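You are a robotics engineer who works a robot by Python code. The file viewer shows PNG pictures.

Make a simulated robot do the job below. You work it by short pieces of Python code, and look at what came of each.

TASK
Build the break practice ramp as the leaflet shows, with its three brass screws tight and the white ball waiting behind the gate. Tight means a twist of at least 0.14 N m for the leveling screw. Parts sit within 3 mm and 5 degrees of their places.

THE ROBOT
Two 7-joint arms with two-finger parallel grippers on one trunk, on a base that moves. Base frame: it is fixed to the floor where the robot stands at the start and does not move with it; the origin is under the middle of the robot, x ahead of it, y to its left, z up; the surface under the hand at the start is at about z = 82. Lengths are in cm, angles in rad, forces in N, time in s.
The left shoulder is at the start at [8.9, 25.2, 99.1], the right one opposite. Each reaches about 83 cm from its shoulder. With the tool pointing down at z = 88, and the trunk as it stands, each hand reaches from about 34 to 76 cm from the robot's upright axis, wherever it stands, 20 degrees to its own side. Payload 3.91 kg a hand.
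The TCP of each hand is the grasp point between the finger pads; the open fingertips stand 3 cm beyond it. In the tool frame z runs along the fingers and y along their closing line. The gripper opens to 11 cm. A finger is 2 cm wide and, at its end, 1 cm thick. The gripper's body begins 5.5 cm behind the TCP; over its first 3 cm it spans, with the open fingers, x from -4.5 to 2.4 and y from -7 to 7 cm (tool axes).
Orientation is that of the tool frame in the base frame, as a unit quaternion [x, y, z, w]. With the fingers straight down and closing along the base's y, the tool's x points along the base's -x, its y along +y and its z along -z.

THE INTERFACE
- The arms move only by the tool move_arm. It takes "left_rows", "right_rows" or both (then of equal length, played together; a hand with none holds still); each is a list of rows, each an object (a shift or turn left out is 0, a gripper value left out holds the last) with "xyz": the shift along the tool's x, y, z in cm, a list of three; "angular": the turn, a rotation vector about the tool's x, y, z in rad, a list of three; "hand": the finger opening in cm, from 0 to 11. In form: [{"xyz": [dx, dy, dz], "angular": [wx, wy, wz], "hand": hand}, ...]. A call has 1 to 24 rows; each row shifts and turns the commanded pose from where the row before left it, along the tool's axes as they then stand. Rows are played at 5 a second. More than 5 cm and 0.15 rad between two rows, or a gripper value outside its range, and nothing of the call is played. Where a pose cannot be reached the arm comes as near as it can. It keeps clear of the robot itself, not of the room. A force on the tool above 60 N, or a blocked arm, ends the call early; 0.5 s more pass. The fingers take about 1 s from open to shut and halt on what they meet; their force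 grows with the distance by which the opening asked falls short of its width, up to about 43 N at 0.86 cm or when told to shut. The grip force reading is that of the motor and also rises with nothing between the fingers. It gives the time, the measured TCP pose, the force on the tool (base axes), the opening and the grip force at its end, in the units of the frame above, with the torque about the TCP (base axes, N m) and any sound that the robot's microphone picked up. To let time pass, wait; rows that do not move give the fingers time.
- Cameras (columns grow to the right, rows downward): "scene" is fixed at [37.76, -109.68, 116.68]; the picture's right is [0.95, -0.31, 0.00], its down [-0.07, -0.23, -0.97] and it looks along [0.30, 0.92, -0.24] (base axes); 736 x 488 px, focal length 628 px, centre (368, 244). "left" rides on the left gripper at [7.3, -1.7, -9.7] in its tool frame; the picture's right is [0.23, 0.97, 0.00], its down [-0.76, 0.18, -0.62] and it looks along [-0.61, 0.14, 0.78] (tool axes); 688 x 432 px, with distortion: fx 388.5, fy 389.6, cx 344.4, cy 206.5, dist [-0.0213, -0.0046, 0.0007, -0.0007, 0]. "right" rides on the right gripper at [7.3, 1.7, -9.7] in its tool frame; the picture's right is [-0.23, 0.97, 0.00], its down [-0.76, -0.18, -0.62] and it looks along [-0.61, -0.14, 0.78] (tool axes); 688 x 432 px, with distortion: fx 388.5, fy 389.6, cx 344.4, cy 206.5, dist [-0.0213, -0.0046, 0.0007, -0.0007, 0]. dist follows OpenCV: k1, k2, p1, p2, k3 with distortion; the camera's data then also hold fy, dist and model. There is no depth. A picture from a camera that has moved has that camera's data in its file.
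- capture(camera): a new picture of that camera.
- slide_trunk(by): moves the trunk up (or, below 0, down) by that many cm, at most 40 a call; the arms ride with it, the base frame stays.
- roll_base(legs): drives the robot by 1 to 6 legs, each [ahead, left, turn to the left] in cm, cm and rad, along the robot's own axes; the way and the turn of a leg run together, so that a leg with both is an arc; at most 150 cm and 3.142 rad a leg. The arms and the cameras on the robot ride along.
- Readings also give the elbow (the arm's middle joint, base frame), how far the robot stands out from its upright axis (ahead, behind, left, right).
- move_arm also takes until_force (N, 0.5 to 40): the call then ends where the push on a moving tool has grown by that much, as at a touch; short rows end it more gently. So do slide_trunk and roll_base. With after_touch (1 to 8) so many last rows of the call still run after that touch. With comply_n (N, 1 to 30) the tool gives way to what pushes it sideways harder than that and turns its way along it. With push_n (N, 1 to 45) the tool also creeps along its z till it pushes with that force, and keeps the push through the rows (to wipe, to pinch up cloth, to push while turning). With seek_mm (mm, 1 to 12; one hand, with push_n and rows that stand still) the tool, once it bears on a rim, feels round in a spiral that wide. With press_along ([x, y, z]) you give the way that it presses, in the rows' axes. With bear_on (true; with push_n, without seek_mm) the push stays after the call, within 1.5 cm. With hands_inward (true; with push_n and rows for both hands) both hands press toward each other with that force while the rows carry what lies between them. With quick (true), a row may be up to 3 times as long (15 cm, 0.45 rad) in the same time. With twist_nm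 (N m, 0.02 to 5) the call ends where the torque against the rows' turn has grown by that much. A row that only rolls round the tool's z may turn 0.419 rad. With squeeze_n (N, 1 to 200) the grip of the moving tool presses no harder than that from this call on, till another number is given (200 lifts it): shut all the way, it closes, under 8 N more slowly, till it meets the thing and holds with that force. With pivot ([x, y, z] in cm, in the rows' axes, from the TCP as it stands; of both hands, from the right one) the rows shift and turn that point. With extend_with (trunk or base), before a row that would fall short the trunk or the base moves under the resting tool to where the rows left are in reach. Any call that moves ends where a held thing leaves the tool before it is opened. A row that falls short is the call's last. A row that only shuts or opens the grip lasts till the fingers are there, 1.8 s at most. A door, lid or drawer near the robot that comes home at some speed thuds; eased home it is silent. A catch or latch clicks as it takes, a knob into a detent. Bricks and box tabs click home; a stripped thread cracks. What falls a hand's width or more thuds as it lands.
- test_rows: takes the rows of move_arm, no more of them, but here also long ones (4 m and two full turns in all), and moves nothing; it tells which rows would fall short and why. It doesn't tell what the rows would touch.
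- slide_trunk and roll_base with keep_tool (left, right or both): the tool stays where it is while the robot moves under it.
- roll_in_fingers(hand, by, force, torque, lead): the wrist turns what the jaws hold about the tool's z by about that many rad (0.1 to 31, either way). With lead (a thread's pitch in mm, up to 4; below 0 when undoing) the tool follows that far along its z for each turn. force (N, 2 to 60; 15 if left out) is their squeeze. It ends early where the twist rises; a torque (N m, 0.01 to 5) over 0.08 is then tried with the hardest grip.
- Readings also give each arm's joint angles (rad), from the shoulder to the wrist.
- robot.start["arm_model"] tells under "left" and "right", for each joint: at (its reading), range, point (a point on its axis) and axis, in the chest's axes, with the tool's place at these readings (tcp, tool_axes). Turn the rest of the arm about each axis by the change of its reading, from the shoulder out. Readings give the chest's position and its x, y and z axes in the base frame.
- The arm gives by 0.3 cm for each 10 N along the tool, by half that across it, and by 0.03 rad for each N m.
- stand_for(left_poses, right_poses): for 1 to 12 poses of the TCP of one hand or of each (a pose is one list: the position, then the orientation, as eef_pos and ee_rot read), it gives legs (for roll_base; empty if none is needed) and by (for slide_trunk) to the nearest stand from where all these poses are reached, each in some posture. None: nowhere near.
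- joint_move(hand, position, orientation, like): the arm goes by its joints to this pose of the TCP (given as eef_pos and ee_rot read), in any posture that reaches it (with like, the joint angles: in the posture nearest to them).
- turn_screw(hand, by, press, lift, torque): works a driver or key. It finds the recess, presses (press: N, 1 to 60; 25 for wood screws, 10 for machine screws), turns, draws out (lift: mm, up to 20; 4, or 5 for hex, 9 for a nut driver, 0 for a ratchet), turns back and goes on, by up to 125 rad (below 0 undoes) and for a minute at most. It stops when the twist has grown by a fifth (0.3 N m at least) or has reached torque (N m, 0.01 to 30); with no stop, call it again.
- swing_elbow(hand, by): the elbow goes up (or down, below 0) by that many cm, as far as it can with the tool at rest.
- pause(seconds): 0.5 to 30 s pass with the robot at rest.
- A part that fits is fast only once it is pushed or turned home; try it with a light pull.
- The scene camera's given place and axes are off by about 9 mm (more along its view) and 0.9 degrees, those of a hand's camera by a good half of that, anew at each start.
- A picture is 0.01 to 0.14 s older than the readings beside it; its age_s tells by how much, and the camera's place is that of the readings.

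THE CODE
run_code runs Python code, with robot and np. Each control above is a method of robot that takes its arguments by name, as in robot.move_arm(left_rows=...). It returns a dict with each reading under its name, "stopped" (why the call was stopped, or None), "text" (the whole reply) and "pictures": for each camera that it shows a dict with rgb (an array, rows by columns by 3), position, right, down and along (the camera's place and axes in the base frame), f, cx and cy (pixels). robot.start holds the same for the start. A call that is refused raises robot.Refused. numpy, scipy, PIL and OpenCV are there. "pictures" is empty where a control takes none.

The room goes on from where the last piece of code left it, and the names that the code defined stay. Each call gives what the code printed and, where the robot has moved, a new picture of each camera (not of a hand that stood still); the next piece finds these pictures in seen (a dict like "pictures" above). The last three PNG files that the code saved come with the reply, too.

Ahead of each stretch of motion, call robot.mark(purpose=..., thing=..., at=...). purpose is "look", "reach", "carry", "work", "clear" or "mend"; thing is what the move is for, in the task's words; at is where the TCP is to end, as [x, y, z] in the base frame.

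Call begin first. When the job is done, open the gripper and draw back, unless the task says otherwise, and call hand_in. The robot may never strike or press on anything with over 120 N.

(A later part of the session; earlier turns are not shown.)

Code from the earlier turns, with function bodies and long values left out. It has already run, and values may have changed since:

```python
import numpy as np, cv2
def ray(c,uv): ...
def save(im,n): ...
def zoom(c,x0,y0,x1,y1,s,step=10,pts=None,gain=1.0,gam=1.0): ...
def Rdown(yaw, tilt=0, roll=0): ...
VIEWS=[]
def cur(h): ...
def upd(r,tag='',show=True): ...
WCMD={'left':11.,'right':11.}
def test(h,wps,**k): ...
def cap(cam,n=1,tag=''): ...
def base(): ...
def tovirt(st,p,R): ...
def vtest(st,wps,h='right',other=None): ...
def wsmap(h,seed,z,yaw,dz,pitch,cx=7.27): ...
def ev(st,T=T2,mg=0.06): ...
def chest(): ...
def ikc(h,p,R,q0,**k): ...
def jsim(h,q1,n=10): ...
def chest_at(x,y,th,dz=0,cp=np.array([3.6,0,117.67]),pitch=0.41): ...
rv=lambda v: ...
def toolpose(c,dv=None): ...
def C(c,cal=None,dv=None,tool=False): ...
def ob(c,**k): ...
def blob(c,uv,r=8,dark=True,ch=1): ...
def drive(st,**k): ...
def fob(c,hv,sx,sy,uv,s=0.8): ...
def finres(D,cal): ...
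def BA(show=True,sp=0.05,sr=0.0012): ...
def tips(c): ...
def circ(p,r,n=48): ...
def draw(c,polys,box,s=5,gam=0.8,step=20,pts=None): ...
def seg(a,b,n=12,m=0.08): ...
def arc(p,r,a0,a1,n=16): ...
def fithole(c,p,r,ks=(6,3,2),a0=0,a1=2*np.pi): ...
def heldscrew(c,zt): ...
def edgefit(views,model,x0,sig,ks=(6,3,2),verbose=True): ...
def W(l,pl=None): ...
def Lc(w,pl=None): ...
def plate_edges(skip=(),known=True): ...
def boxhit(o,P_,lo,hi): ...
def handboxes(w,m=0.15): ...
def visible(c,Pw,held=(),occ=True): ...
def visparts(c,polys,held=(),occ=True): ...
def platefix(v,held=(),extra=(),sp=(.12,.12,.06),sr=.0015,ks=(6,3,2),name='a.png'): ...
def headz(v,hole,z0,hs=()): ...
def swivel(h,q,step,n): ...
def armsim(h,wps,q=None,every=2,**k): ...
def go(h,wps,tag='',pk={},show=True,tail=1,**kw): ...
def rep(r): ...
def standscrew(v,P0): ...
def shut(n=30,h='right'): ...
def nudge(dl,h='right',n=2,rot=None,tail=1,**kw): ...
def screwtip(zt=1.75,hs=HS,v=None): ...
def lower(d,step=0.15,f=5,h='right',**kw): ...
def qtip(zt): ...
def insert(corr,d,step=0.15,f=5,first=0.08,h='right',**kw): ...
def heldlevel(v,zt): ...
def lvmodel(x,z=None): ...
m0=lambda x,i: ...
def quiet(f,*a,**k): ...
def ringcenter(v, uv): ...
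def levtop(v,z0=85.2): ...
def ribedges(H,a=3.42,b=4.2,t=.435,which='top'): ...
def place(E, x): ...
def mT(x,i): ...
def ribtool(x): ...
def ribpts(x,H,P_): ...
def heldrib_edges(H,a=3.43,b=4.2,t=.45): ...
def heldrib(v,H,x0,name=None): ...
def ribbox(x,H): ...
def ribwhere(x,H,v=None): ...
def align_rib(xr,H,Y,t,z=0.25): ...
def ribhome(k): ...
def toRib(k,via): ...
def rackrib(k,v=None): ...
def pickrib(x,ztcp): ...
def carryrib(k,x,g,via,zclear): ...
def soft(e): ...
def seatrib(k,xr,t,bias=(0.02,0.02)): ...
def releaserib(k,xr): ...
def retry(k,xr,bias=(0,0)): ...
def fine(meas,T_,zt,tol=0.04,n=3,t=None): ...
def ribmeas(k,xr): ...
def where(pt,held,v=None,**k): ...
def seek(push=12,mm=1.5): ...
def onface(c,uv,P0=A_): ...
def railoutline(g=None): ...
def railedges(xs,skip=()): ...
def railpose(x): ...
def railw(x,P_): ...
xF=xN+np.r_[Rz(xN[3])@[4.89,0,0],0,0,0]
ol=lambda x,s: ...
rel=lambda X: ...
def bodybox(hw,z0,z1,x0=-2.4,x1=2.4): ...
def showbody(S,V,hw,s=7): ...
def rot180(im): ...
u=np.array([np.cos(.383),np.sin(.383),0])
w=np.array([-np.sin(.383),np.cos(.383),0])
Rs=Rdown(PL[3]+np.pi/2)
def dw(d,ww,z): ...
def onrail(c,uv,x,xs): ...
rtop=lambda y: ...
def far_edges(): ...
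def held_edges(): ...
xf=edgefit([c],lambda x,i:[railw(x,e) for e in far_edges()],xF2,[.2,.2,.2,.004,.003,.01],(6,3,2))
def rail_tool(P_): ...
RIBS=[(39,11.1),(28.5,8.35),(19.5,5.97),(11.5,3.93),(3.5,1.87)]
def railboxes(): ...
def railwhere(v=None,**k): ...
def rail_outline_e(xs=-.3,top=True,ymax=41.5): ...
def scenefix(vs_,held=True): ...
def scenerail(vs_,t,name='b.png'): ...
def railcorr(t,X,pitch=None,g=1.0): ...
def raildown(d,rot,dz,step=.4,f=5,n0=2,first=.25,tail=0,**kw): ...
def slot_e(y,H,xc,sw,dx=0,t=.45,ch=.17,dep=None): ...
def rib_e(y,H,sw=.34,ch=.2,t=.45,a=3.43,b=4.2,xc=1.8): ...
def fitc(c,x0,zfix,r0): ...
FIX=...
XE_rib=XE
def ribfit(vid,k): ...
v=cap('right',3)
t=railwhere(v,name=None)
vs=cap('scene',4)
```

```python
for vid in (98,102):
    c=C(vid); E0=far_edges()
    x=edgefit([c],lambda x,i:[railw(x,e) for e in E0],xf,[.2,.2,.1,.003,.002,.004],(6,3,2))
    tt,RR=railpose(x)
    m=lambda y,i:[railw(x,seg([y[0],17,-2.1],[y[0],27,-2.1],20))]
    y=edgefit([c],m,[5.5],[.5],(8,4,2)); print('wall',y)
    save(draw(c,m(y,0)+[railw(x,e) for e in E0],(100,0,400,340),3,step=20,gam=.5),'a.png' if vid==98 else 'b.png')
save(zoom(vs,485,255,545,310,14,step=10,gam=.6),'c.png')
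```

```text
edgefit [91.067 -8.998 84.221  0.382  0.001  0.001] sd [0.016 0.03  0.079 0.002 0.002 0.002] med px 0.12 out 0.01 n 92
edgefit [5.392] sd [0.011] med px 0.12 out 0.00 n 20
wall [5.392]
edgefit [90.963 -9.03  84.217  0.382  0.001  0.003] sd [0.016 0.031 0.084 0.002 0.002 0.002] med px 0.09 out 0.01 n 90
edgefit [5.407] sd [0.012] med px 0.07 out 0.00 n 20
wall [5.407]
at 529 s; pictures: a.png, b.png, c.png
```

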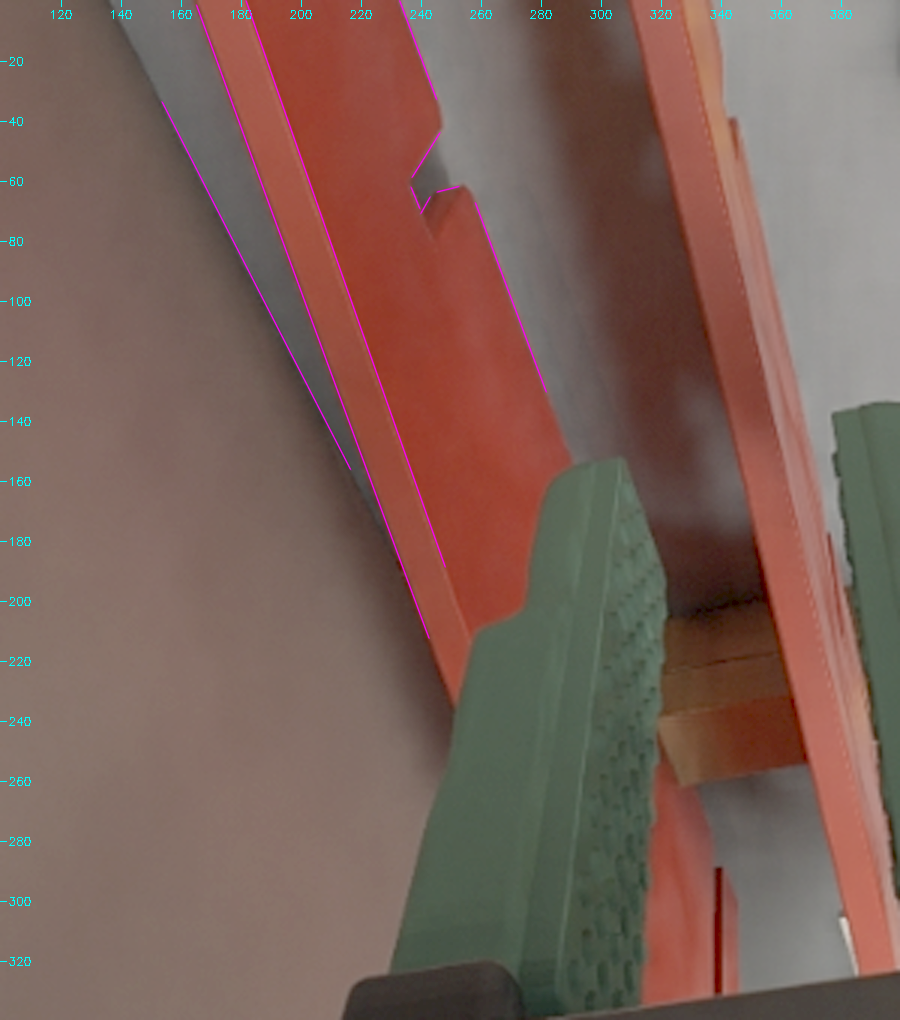

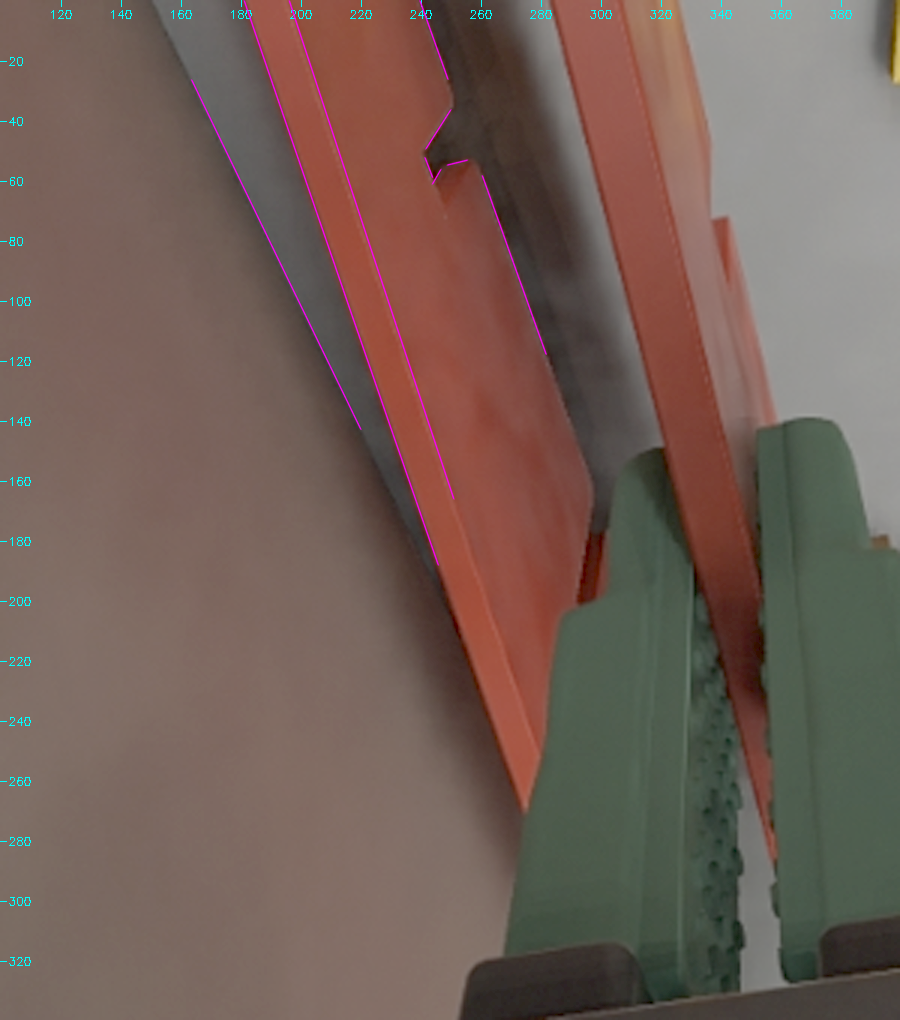

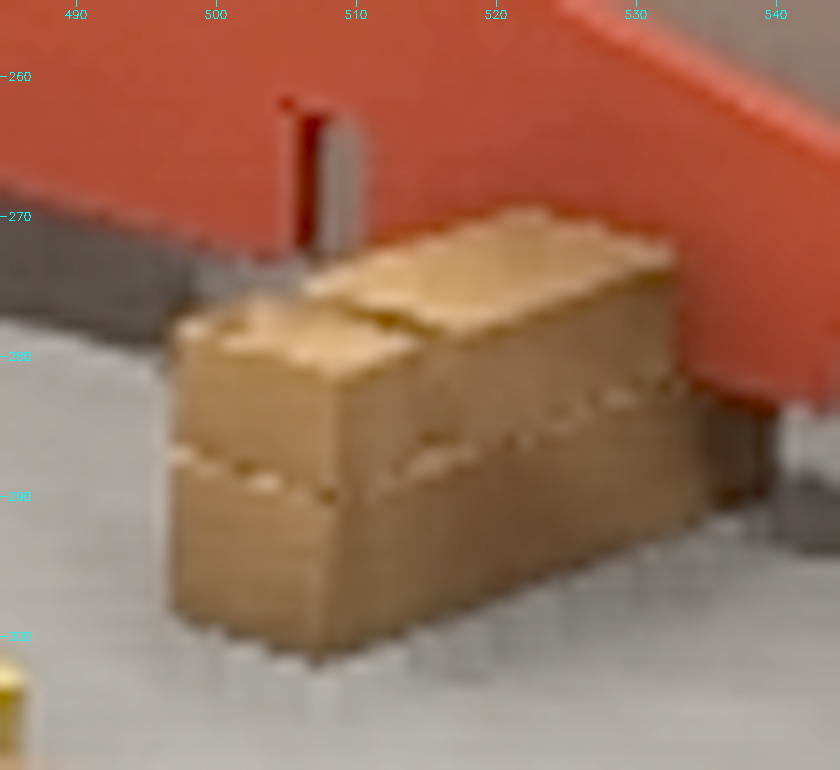

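```python
c,Wc,_=scenefix(vs)
def scw(P_): return Wc(Lc(P_))
for nm,z,wa,wb,d00 in (('floor',0,19,95,88),('table back',82.1,-20,2,86.4),('table front',82.1,-78,20,30.5)):
    m=lambda y,i:[scw(seg(dw(y[0],wa,z),dw(y[0]+y[1],wb,z),60))]
    y=edgefit([c],m,[d00,0],[2,1.0],(8,4,2)); print(nm,y)
    if nm=='floor': Ef=m(y,0)
    elif nm=='table back': Eb=m(y,0)
print('far rail d',xf[:3]@u, xF[:3]@u if isinstance(xF,np.ndarray) else np.array(xF[:3])@u)
save(draw(c,Ef+Eb,(0,200,450,488),3,step=20,gam=.5),'a.png')
g=[v_ for v_ in VIEWS if v_['cam']=='scene' and v_['id']==101][0]
save(zoom(g,350,30,520,220,6,step=10,gam=.6),'b.png')
```

```text
edgefit [-0.087 -0.049  0.074  0.002  0.     0.001] sd [0.021 0.084 0.029 0.001 0.001 0.001] med px 0.20 out 0.04 n 227
edgefit [86.649 -0.017] sd [0.079 0.15 ] med px 0.06 out 0.00 n 60
floor [86.649 -0.017]
edgefit [86.132 -0.091] sd [0.133 0.241] med px 0.13 out 0.00 n 60
table back [86.132 -0.091]
edgefit [30.505 -0.097] sd [0.036 0.077] med px 0.10 out 0.00 n 60
table front [30.505 -0.097]
far rail d 81.07489412973233 80.88102992480835
at 529 s; pictures: a.png, b.png
```

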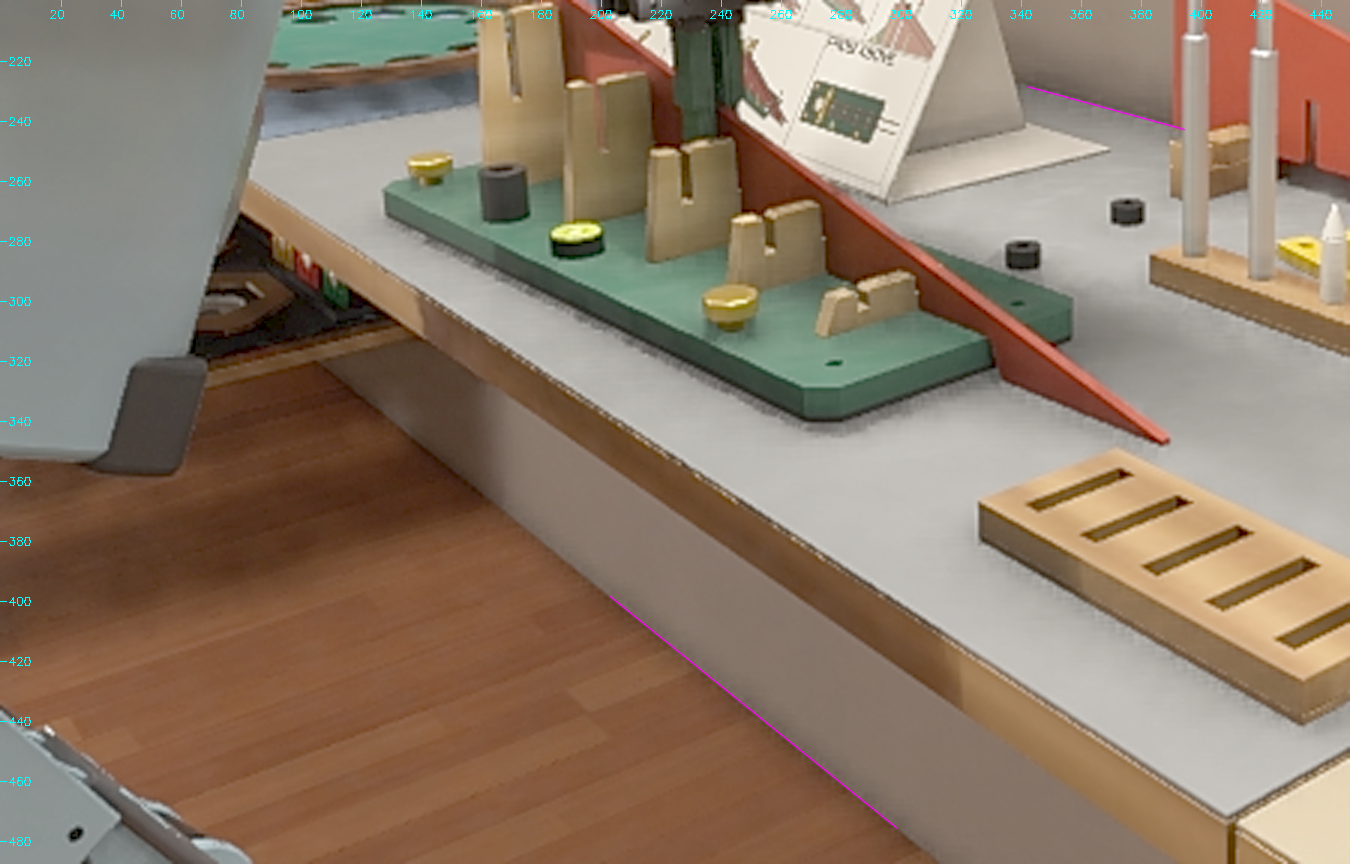

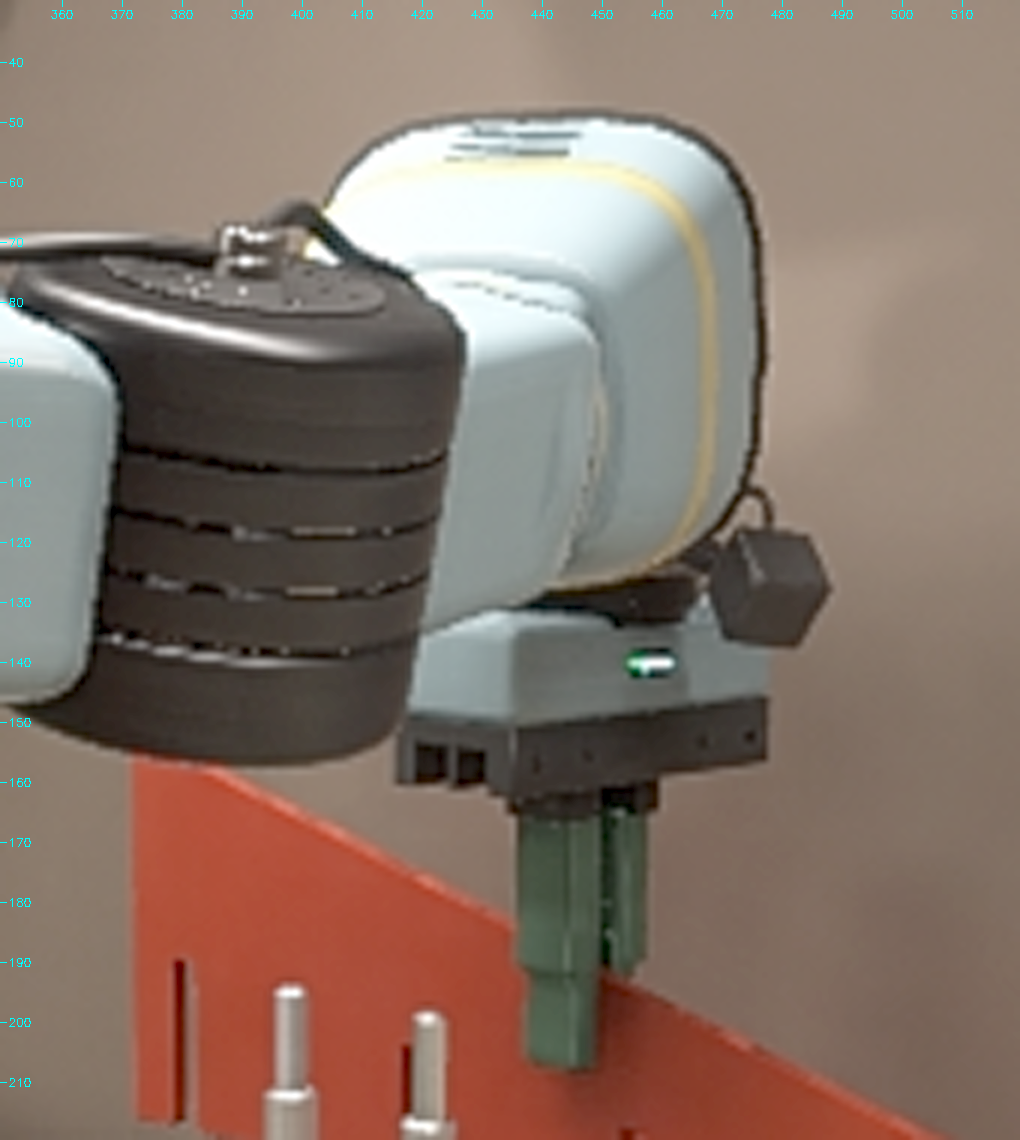

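```python
ids=[v_['id'] for v_ in VIEWS if v_['cam']=='scene']; print(ids)
ims=[cv2.resize(VIEWS[i]['rgb'],(552,366),interpolation=cv2.INTER_AREA) for i in ids[:12]]
for im,i in zip(ims,ids): cv2.putText(im,str(i),(500,30),0,.8,(0,255,255),2)
save(np.vstack([np.hstack(ims[k:k+3]) for k in range(0,12,3)]),'a.png')
print(robot.start['arm_model']['right'])
```

```text
[0, 7, 10, 12, 15, 17, 22, 24, 39, 46, 49, 55, 57, 92, 94, 96, 101, 103, 105, 107, 110, 114, 116]
{'at': [0.34208, 2.38726, 0.74787, 1.89822, 2.39965, -1.56992, 0.76096], 'range': [[-1.15192, 2.96706], [-0.40143, 2.56563], [-2.56563, 2.56563], [0.03491, 2.51327], [-2.86234, 2.86234], [-2.00713, 2.00713], [-3.00197, 3.00197]], 'point': [[2.0, -18.2, 0.0], [2.0, -25.2, 0.0], [-0.44, -32.04, 6.85], [-4.53, -46.5, 24.9], [1.04, -41.19, 31.71], [13.25, -26.79, 40.64], [16.5, -26.79, 36.21]], 'axis': [[0.0, -1.0, 0.0], [-0.9421, 0.0, -0.3355], [-0.2445, -0.6848, 0.6865], [-0.8091, 0.5343, 0.2449], [0.5847, 0.6895, 0.4274], [0.5562, -0.7243, 0.4075], [0.5911, 0.0, -0.8066]], 'slides': [False, False, False, False, False, False, False], 'tcp': [24.48, -26.79, 25.32], 'tool_axes': [[-0.8066, 0.0001, -0.5911], [0.0001, 1.0, 0.0001], [0.5911, 0.0, -0.8066]]}
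at 529 s; pictures: a.png
```

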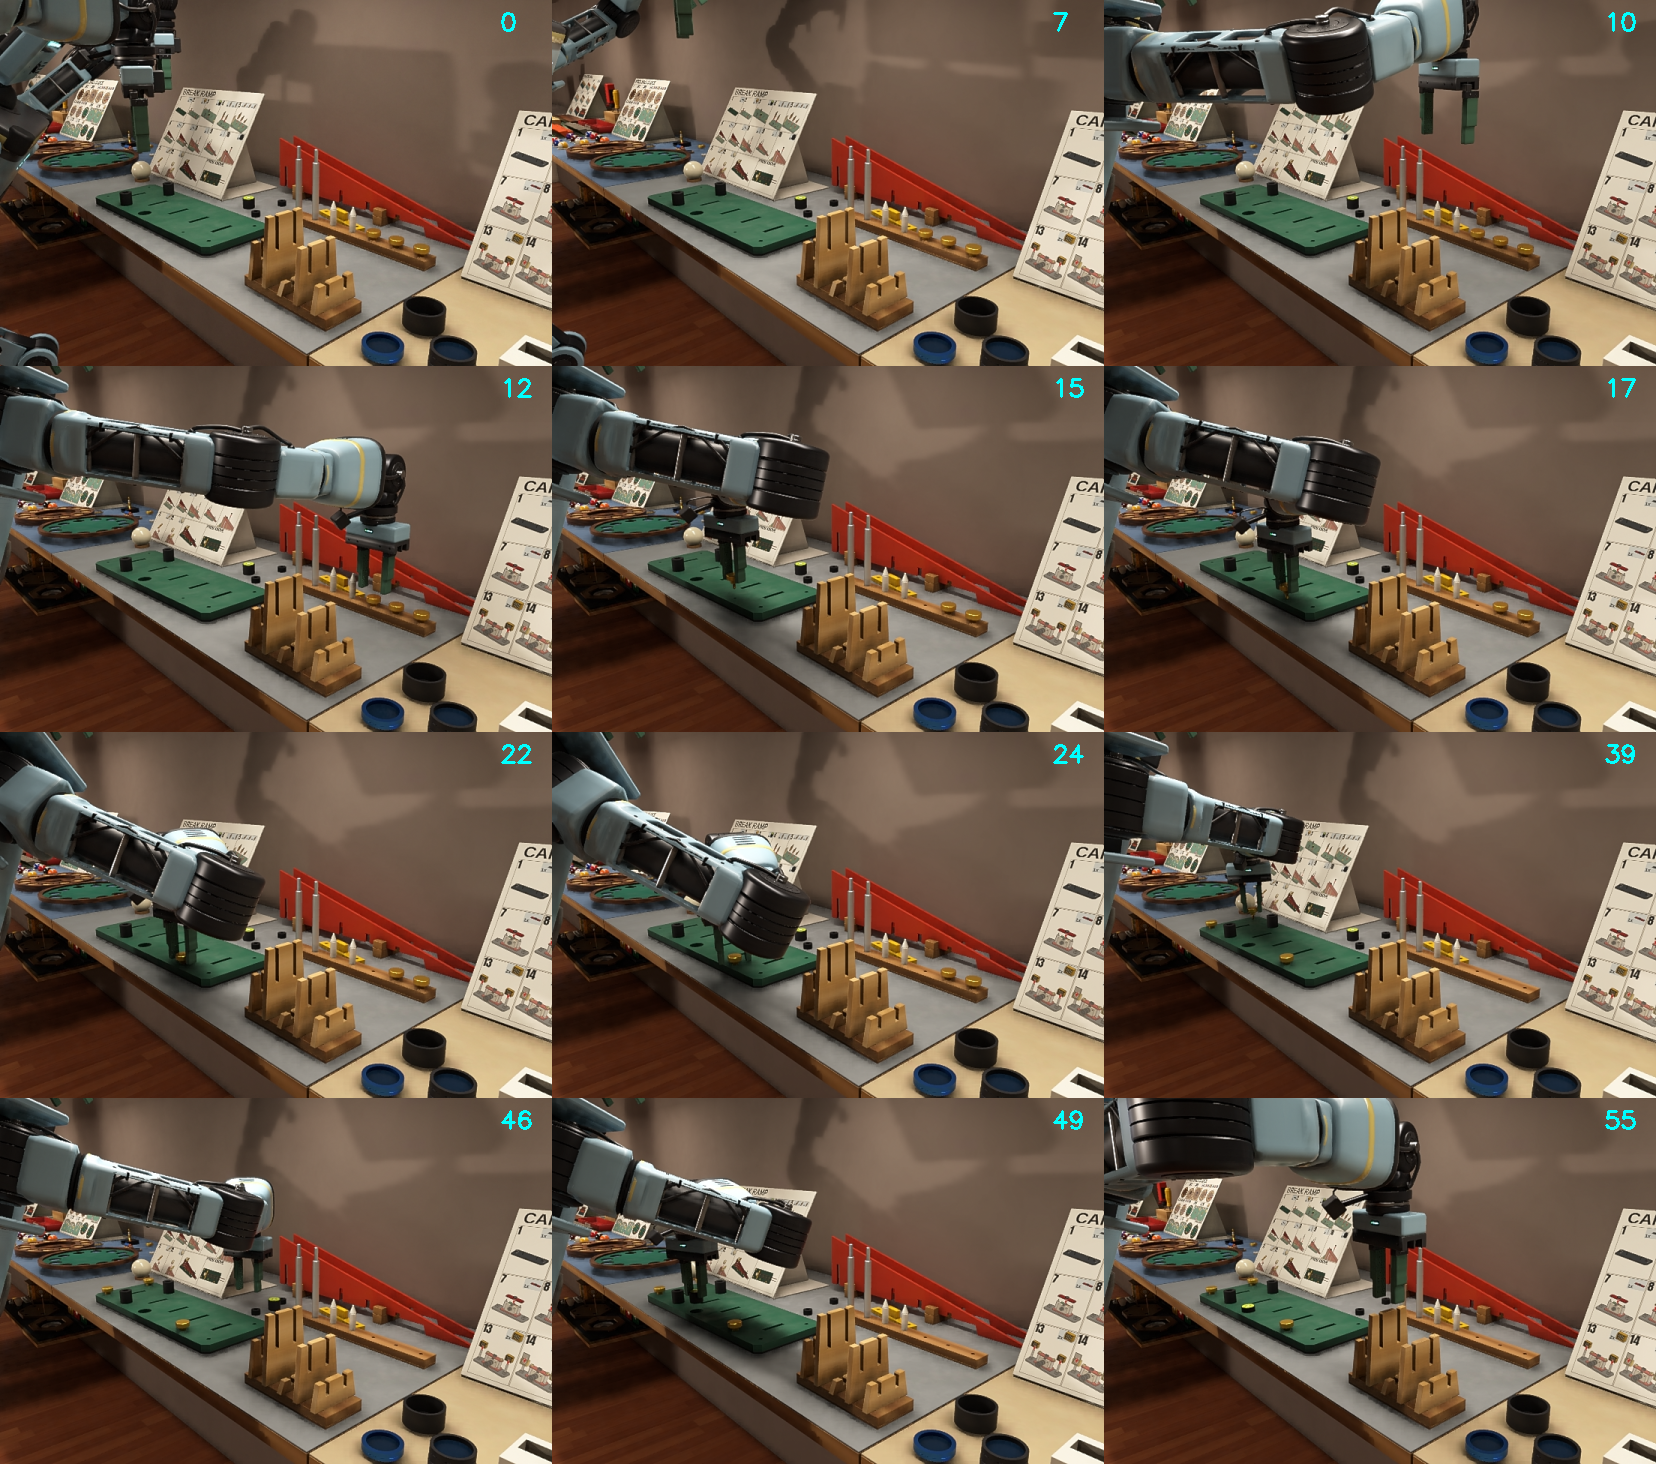

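```python
RHO=0.035
Rf=Rdown(xf[3]+np.pi/2,0,-RHO); print('up.u',-Rf[:,2]@u)
upv=-Rf[:,2]; bF=np.r_[(xf[:2]+np.array(xF[:2]))/2,84.2]
gF=bF+7.7*upv; print(gF,gF@u,gF@w)
p0,R0=cur('right')
hov=gF+4.7*upv-0.7*u
wps=[([p0[0],p0[1],98],Rs,2.4),(dw(58,-34,105.5),Rf,2.4),(dw(70,gF@w,105),Rf,2.4),(hov+3.5*upv-0.5*u,Rf,2.4),(hov,Rf,2.4)]
test('right',wps); q=armsim('right',wps)
print(vtest(base(),[(hov,Rf),(gF,Rf),(gF+18.5*upv,Rf)]))
```

```text
up.u -0.03499278510501906
[90.712 -9.182 91.895] 80.70851758196167 -42.41583683137901
15 rows: every row is in reach
[50.4 -3.3 93.4] elbow [ 66.3 -29.5 111.9] [ 1.83  0.66 -1.54  2.28  1.44 -1.61  0.2 ] 0.0
[52.7 -4.2 99. ] elbow [ 66.6 -31.6 115. ] [ 1.93  0.73 -1.44  2.28  1.59 -1.67  0.14] 0.0
[ 59.5  -7.  102.2] elbow [ 66.  -36.9 116.6] [ 1.98  0.89 -1.39  2.18  1.64 -1.71 -0.09] 0.0
[ 66.4  -9.7 105. ] elbow [ 65.1 -40.1 117.5] [ 2.02  0.99 -1.36  2.02  1.65 -1.76 -0.31] 0.0
[ 74.1 -11.6 105.2] elbow [ 64.9 -40.7 117.5] [ 2.02  1.01 -1.37  1.78  1.6  -1.77 -0.58] 0.0
[ 81.6 -12.5 104.2] elbow [ 65.5 -38.8 117.3] [ 2.01  0.95 -1.39  1.48  1.54 -1.74 -0.82] 0.0
[ 88.3 -10.2 100.7] elbow [ 66.5 -32.7 116.3] [ 1.97  0.76 -1.42  1.08  1.48 -1.66 -1.04] 0.0
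[89.9 -9.5 96.6] elbow [ 66.6 -30.6 114.7] [ 1.92  0.7  -1.44  0.95  1.46 -1.58 -1.11] 0.0
every row is in reach
at 529 s; pictures: scene
```

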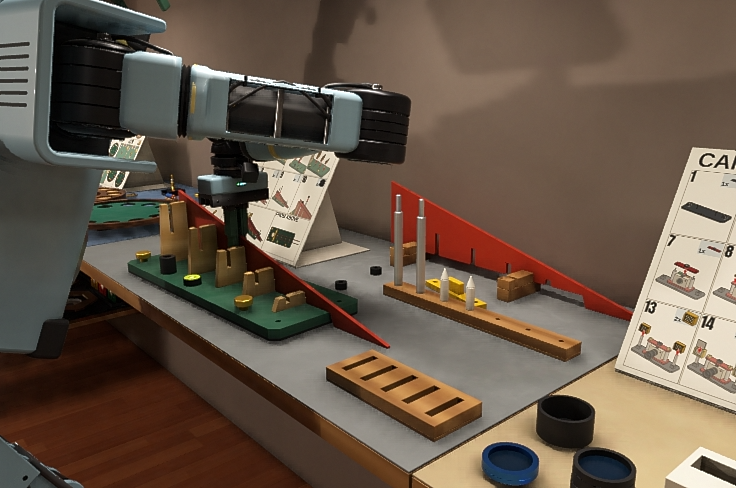

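```python
robot.mark(purpose='clear',thing='first red rail',at=[float(p0[0]),float(p0[1]),98])
upd(robot.move_arm(right_rows=[{'hand':2.4}])); WCMD['right']=2.4
robot.mark(purpose='reach',thing='second red rail',at=[float(a) for a in gF])
p0,R0=cur('right'); wps[0]=([p0[0],p0[1],98.5],Rs,2.4)
go('right',wps,pk=dict(v=4.0,rnd=3),tail=2)
v=cap('right',3); vs=cap('scene',3)
p,R=cur('right'); print(p@u,p@w,p[2])
save(draw(C(v),[railw(xf,e) for e in held_edges()],(200,0,560,330),4,step=20,gam=.6),'a.png')
```

```text
t=529.6 stopped=None
 right p=[50.57 -3.11 91.93] ypr=[ 2.01  -0.016  0.014] w=2.37 g=0.1 F=[1.1, -0.7, -0.6] T=[0.01, -0.01, 0.02]
  > right_mean force: [-0.27, 0.12, -0.07]
t=533.4 stopped=None
 right p=[89.79 -9.35 95.63] ypr=[ 1.955  0.014 -0.042] w=2.37 g=0.0 F=[0.2, 0.3, 0.0] T=[-0.02, 0.01, -0.02]
  > right_mean force: [0.06, 0.18, -0.31]
  q [1.88, 0.709, -1.396, 0.97, 1.438, -1.566, -1.105] elbow [66.6, -30.79, 113.96]
79.79036791363467 -42.22752405963225 95.63
at 533 s; pictures: scene, right, a.png
```

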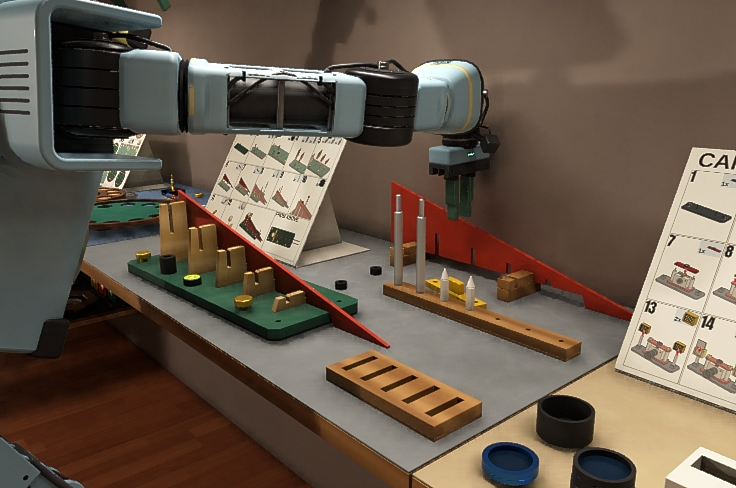

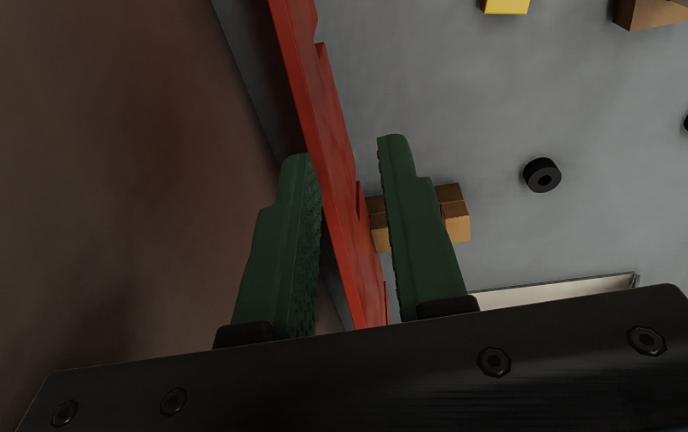

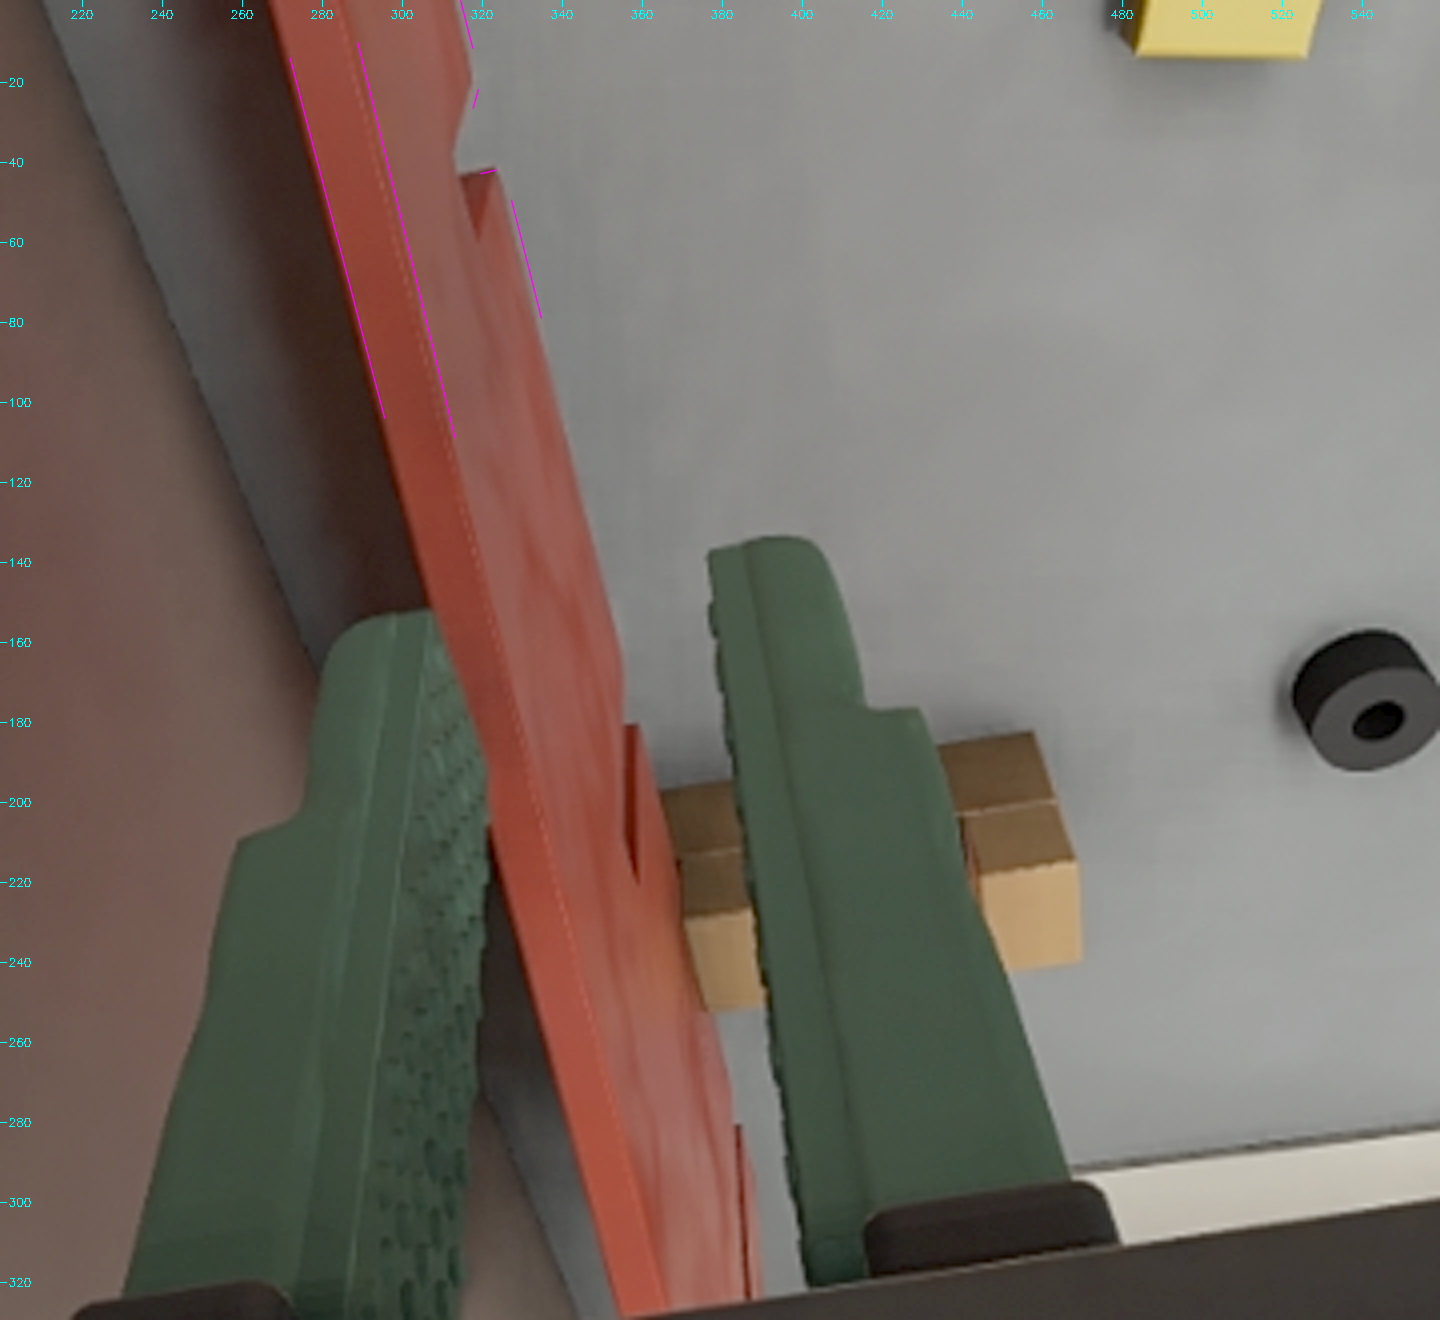

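```python
def hov_edges():
    n=-.3
    return [seg([n,17.8,0],[n,18.7,0],6,.05),seg([n,20.4,0],[n,27.6,0],24,.03),seg([n,19,.3],[n,19,3.0],10,.1),seg([-.3,20,.3],[.25,20,.3],6,.15),seg([-.3,29,.3],[-.05,29,.3],4,.15),
            seg([.3,17,rtop(17)],[.3,20.5,rtop(20.5)],20,.02),seg([.3,24.5,rtop(24.5)],[.3,30,rtop(30)],20,.02),seg([n,17,rtop(17)],[n,30,rtop(30)],40,.02)]
c=C(v); x2=edgefit([c],lambda x,i:[railw(x,e) for e in hov_edges()],xf,[.2,.2,.15,.004,.003,.004],(6,3,2))
m=lambda y,i:[railw(x2,seg([y[0],19,-2.1],[y[0],28,-2.1],20))]
y=edgefit([c],m,[5.4],[.5],(8,4,2))
ct=C(v,tool=True)
for uv in [(50.5,372.5),(672,283)]:
    r_=ray(ct,uv); r_=r_[1] if isinstance(r_,tuple) else r_
    print('corner',ct['position']+r_*(-5.5-ct['position'][2])/r_[2], ct['position']+r_*(2.3-ct['position'][0])/r_[0])
save(draw(c,[railw(x2,e) for e in hov_edges()]+m(y,0),(200,0,560,330),4,step=20,gam=.6),'a.png')
save(zoom(v,0,330,130,432,8,step=10,gam=.4),'b.png')
print(x2[:3]@u,x2[:3]@w)
```

```text
edgefit [91.162 -9.026 84.031  0.381  0.    -0.003] sd [0.007 0.028 0.064 0.001 0.003 0.001] med px 0.10 out 0.03 n 127
edgefit [5.392] sd [0.011] med px 0.14 out 0.00 n 20
corner [ 2.229 -5.554 -5.5  ] [ 2.3   -5.464 -5.547]
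corner [ 2.243  5.537 -5.5  ] [ 2.3    5.498 -5.538]
81.18433209585837 -42.43956275107113
at 533 s; pictures: a.png, b.png
```

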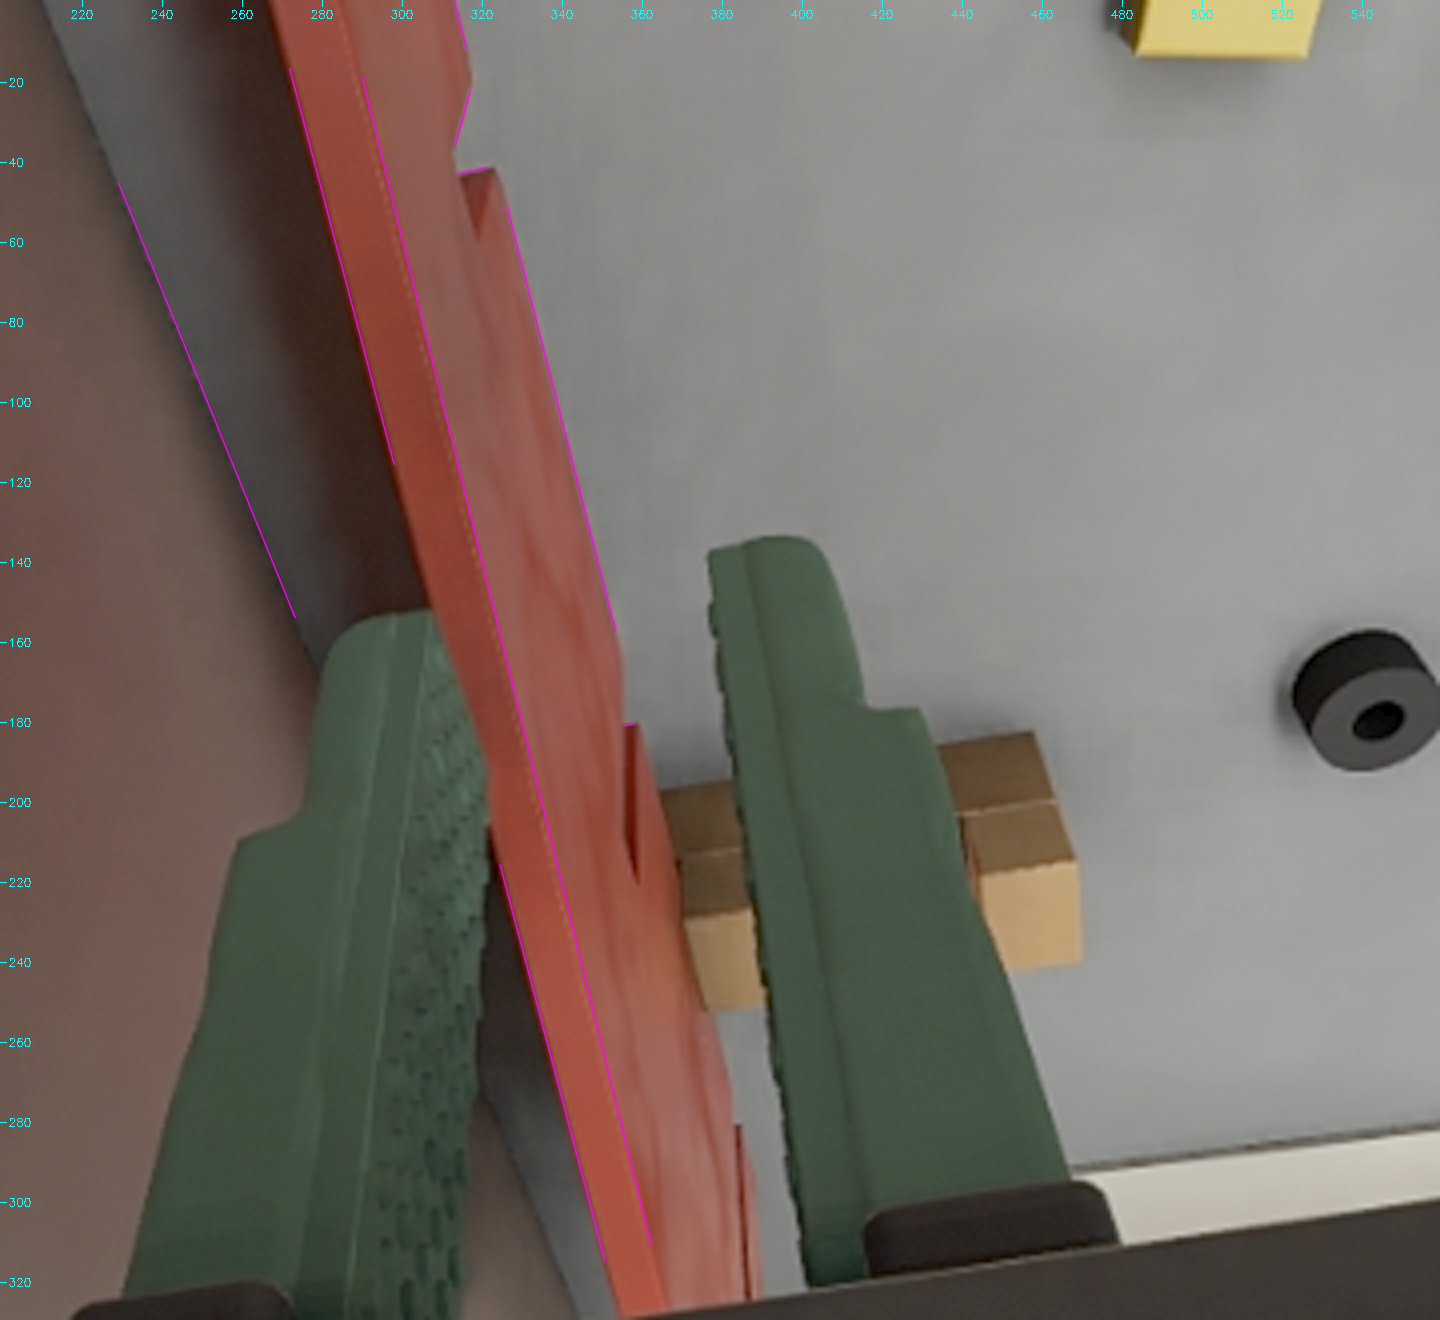

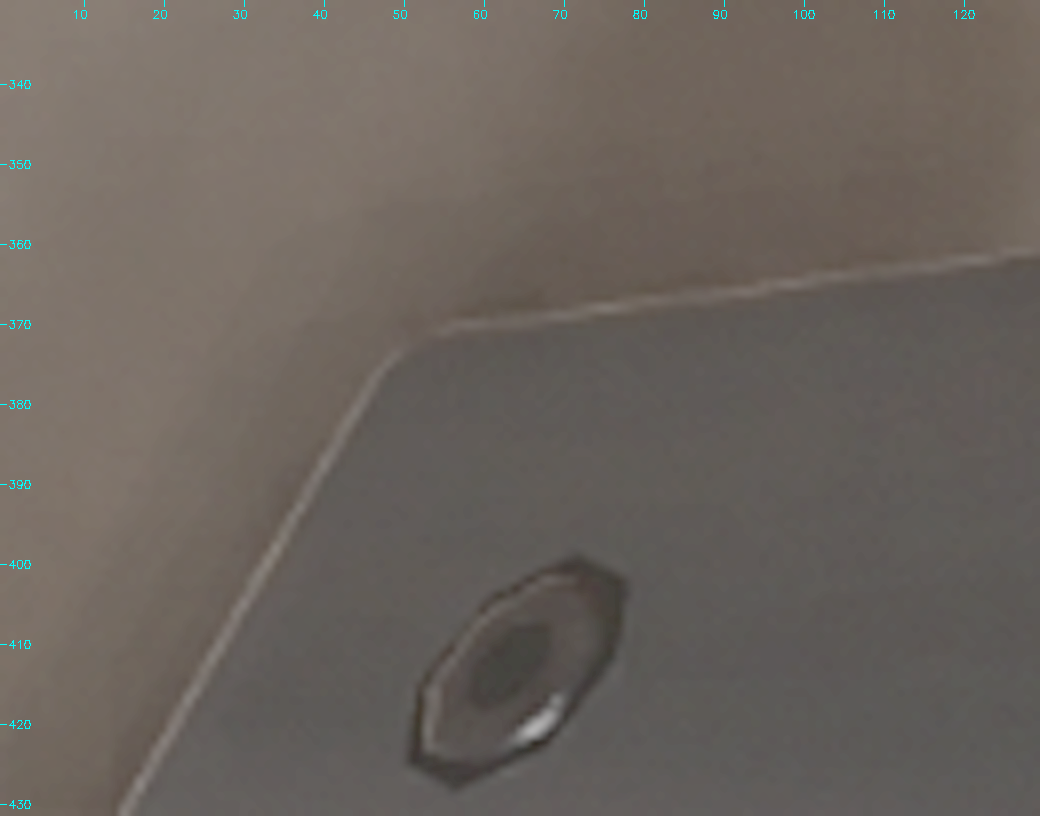

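```python
p,R=cur('right')
Rf=Rdown(x2[3]+np.pi/2,0.002,-0.040); upv=-Rf[:,2]
g2=np.array(x2[:3])+7.7*upv-0.12*u-0.05*w; print(g2@u)
go('right',[(np.r_[(g2+3.9*upv-0.1*u)[:2],p[2]],Rf,None),(g2,Rf,None)],pk=dict(v=0.9,rnd=0.4),tail=2,until_force=5)
v=cap('right',3); c=C(v)
x3=edgefit([c],lambda x,i:[railw(x,e) for e in held_edges()],x2,[.2,.2,.1,.004,.002,.003],(6,3,2))
tp,tR=toolpose(v); print('in tool',(railw(x3,[[0,22,0],[0,22,6]])-tp)@tR)
save(draw(c,[railw(x3,e) for e in held_edges()],(200,0,560,330),4,step=20,gam=.6),'a.png')
```

```text
80.7563770005217
t=535.9 stopped=None
 right p=[90.78 -9.38 91.76] ypr=[ 1.955  0.001 -0.04 ] w=2.37 g=0.0 F=[-0.6, 0.3, -0.3] T=[0.01, 0.04, 0.0]
  > right_mean force: [0.06, -0.29, -0.66]
  q [1.838, 0.661, -1.436, 0.864, 1.438, -1.487, -1.159] elbow [66.53, -29.51, 112.41]
edgefit [91.066 -9.11  84.075  0.381  0.    -0.003] sd [0.009 0.028 0.066 0.002 0.002 0.001] med px 0.07 out 0.00 n 80
in tool [[-0.137 -0.055  7.694]
 [-0.141 -0.281  1.698]]
at 536 s; pictures: scene, right, a.png
```

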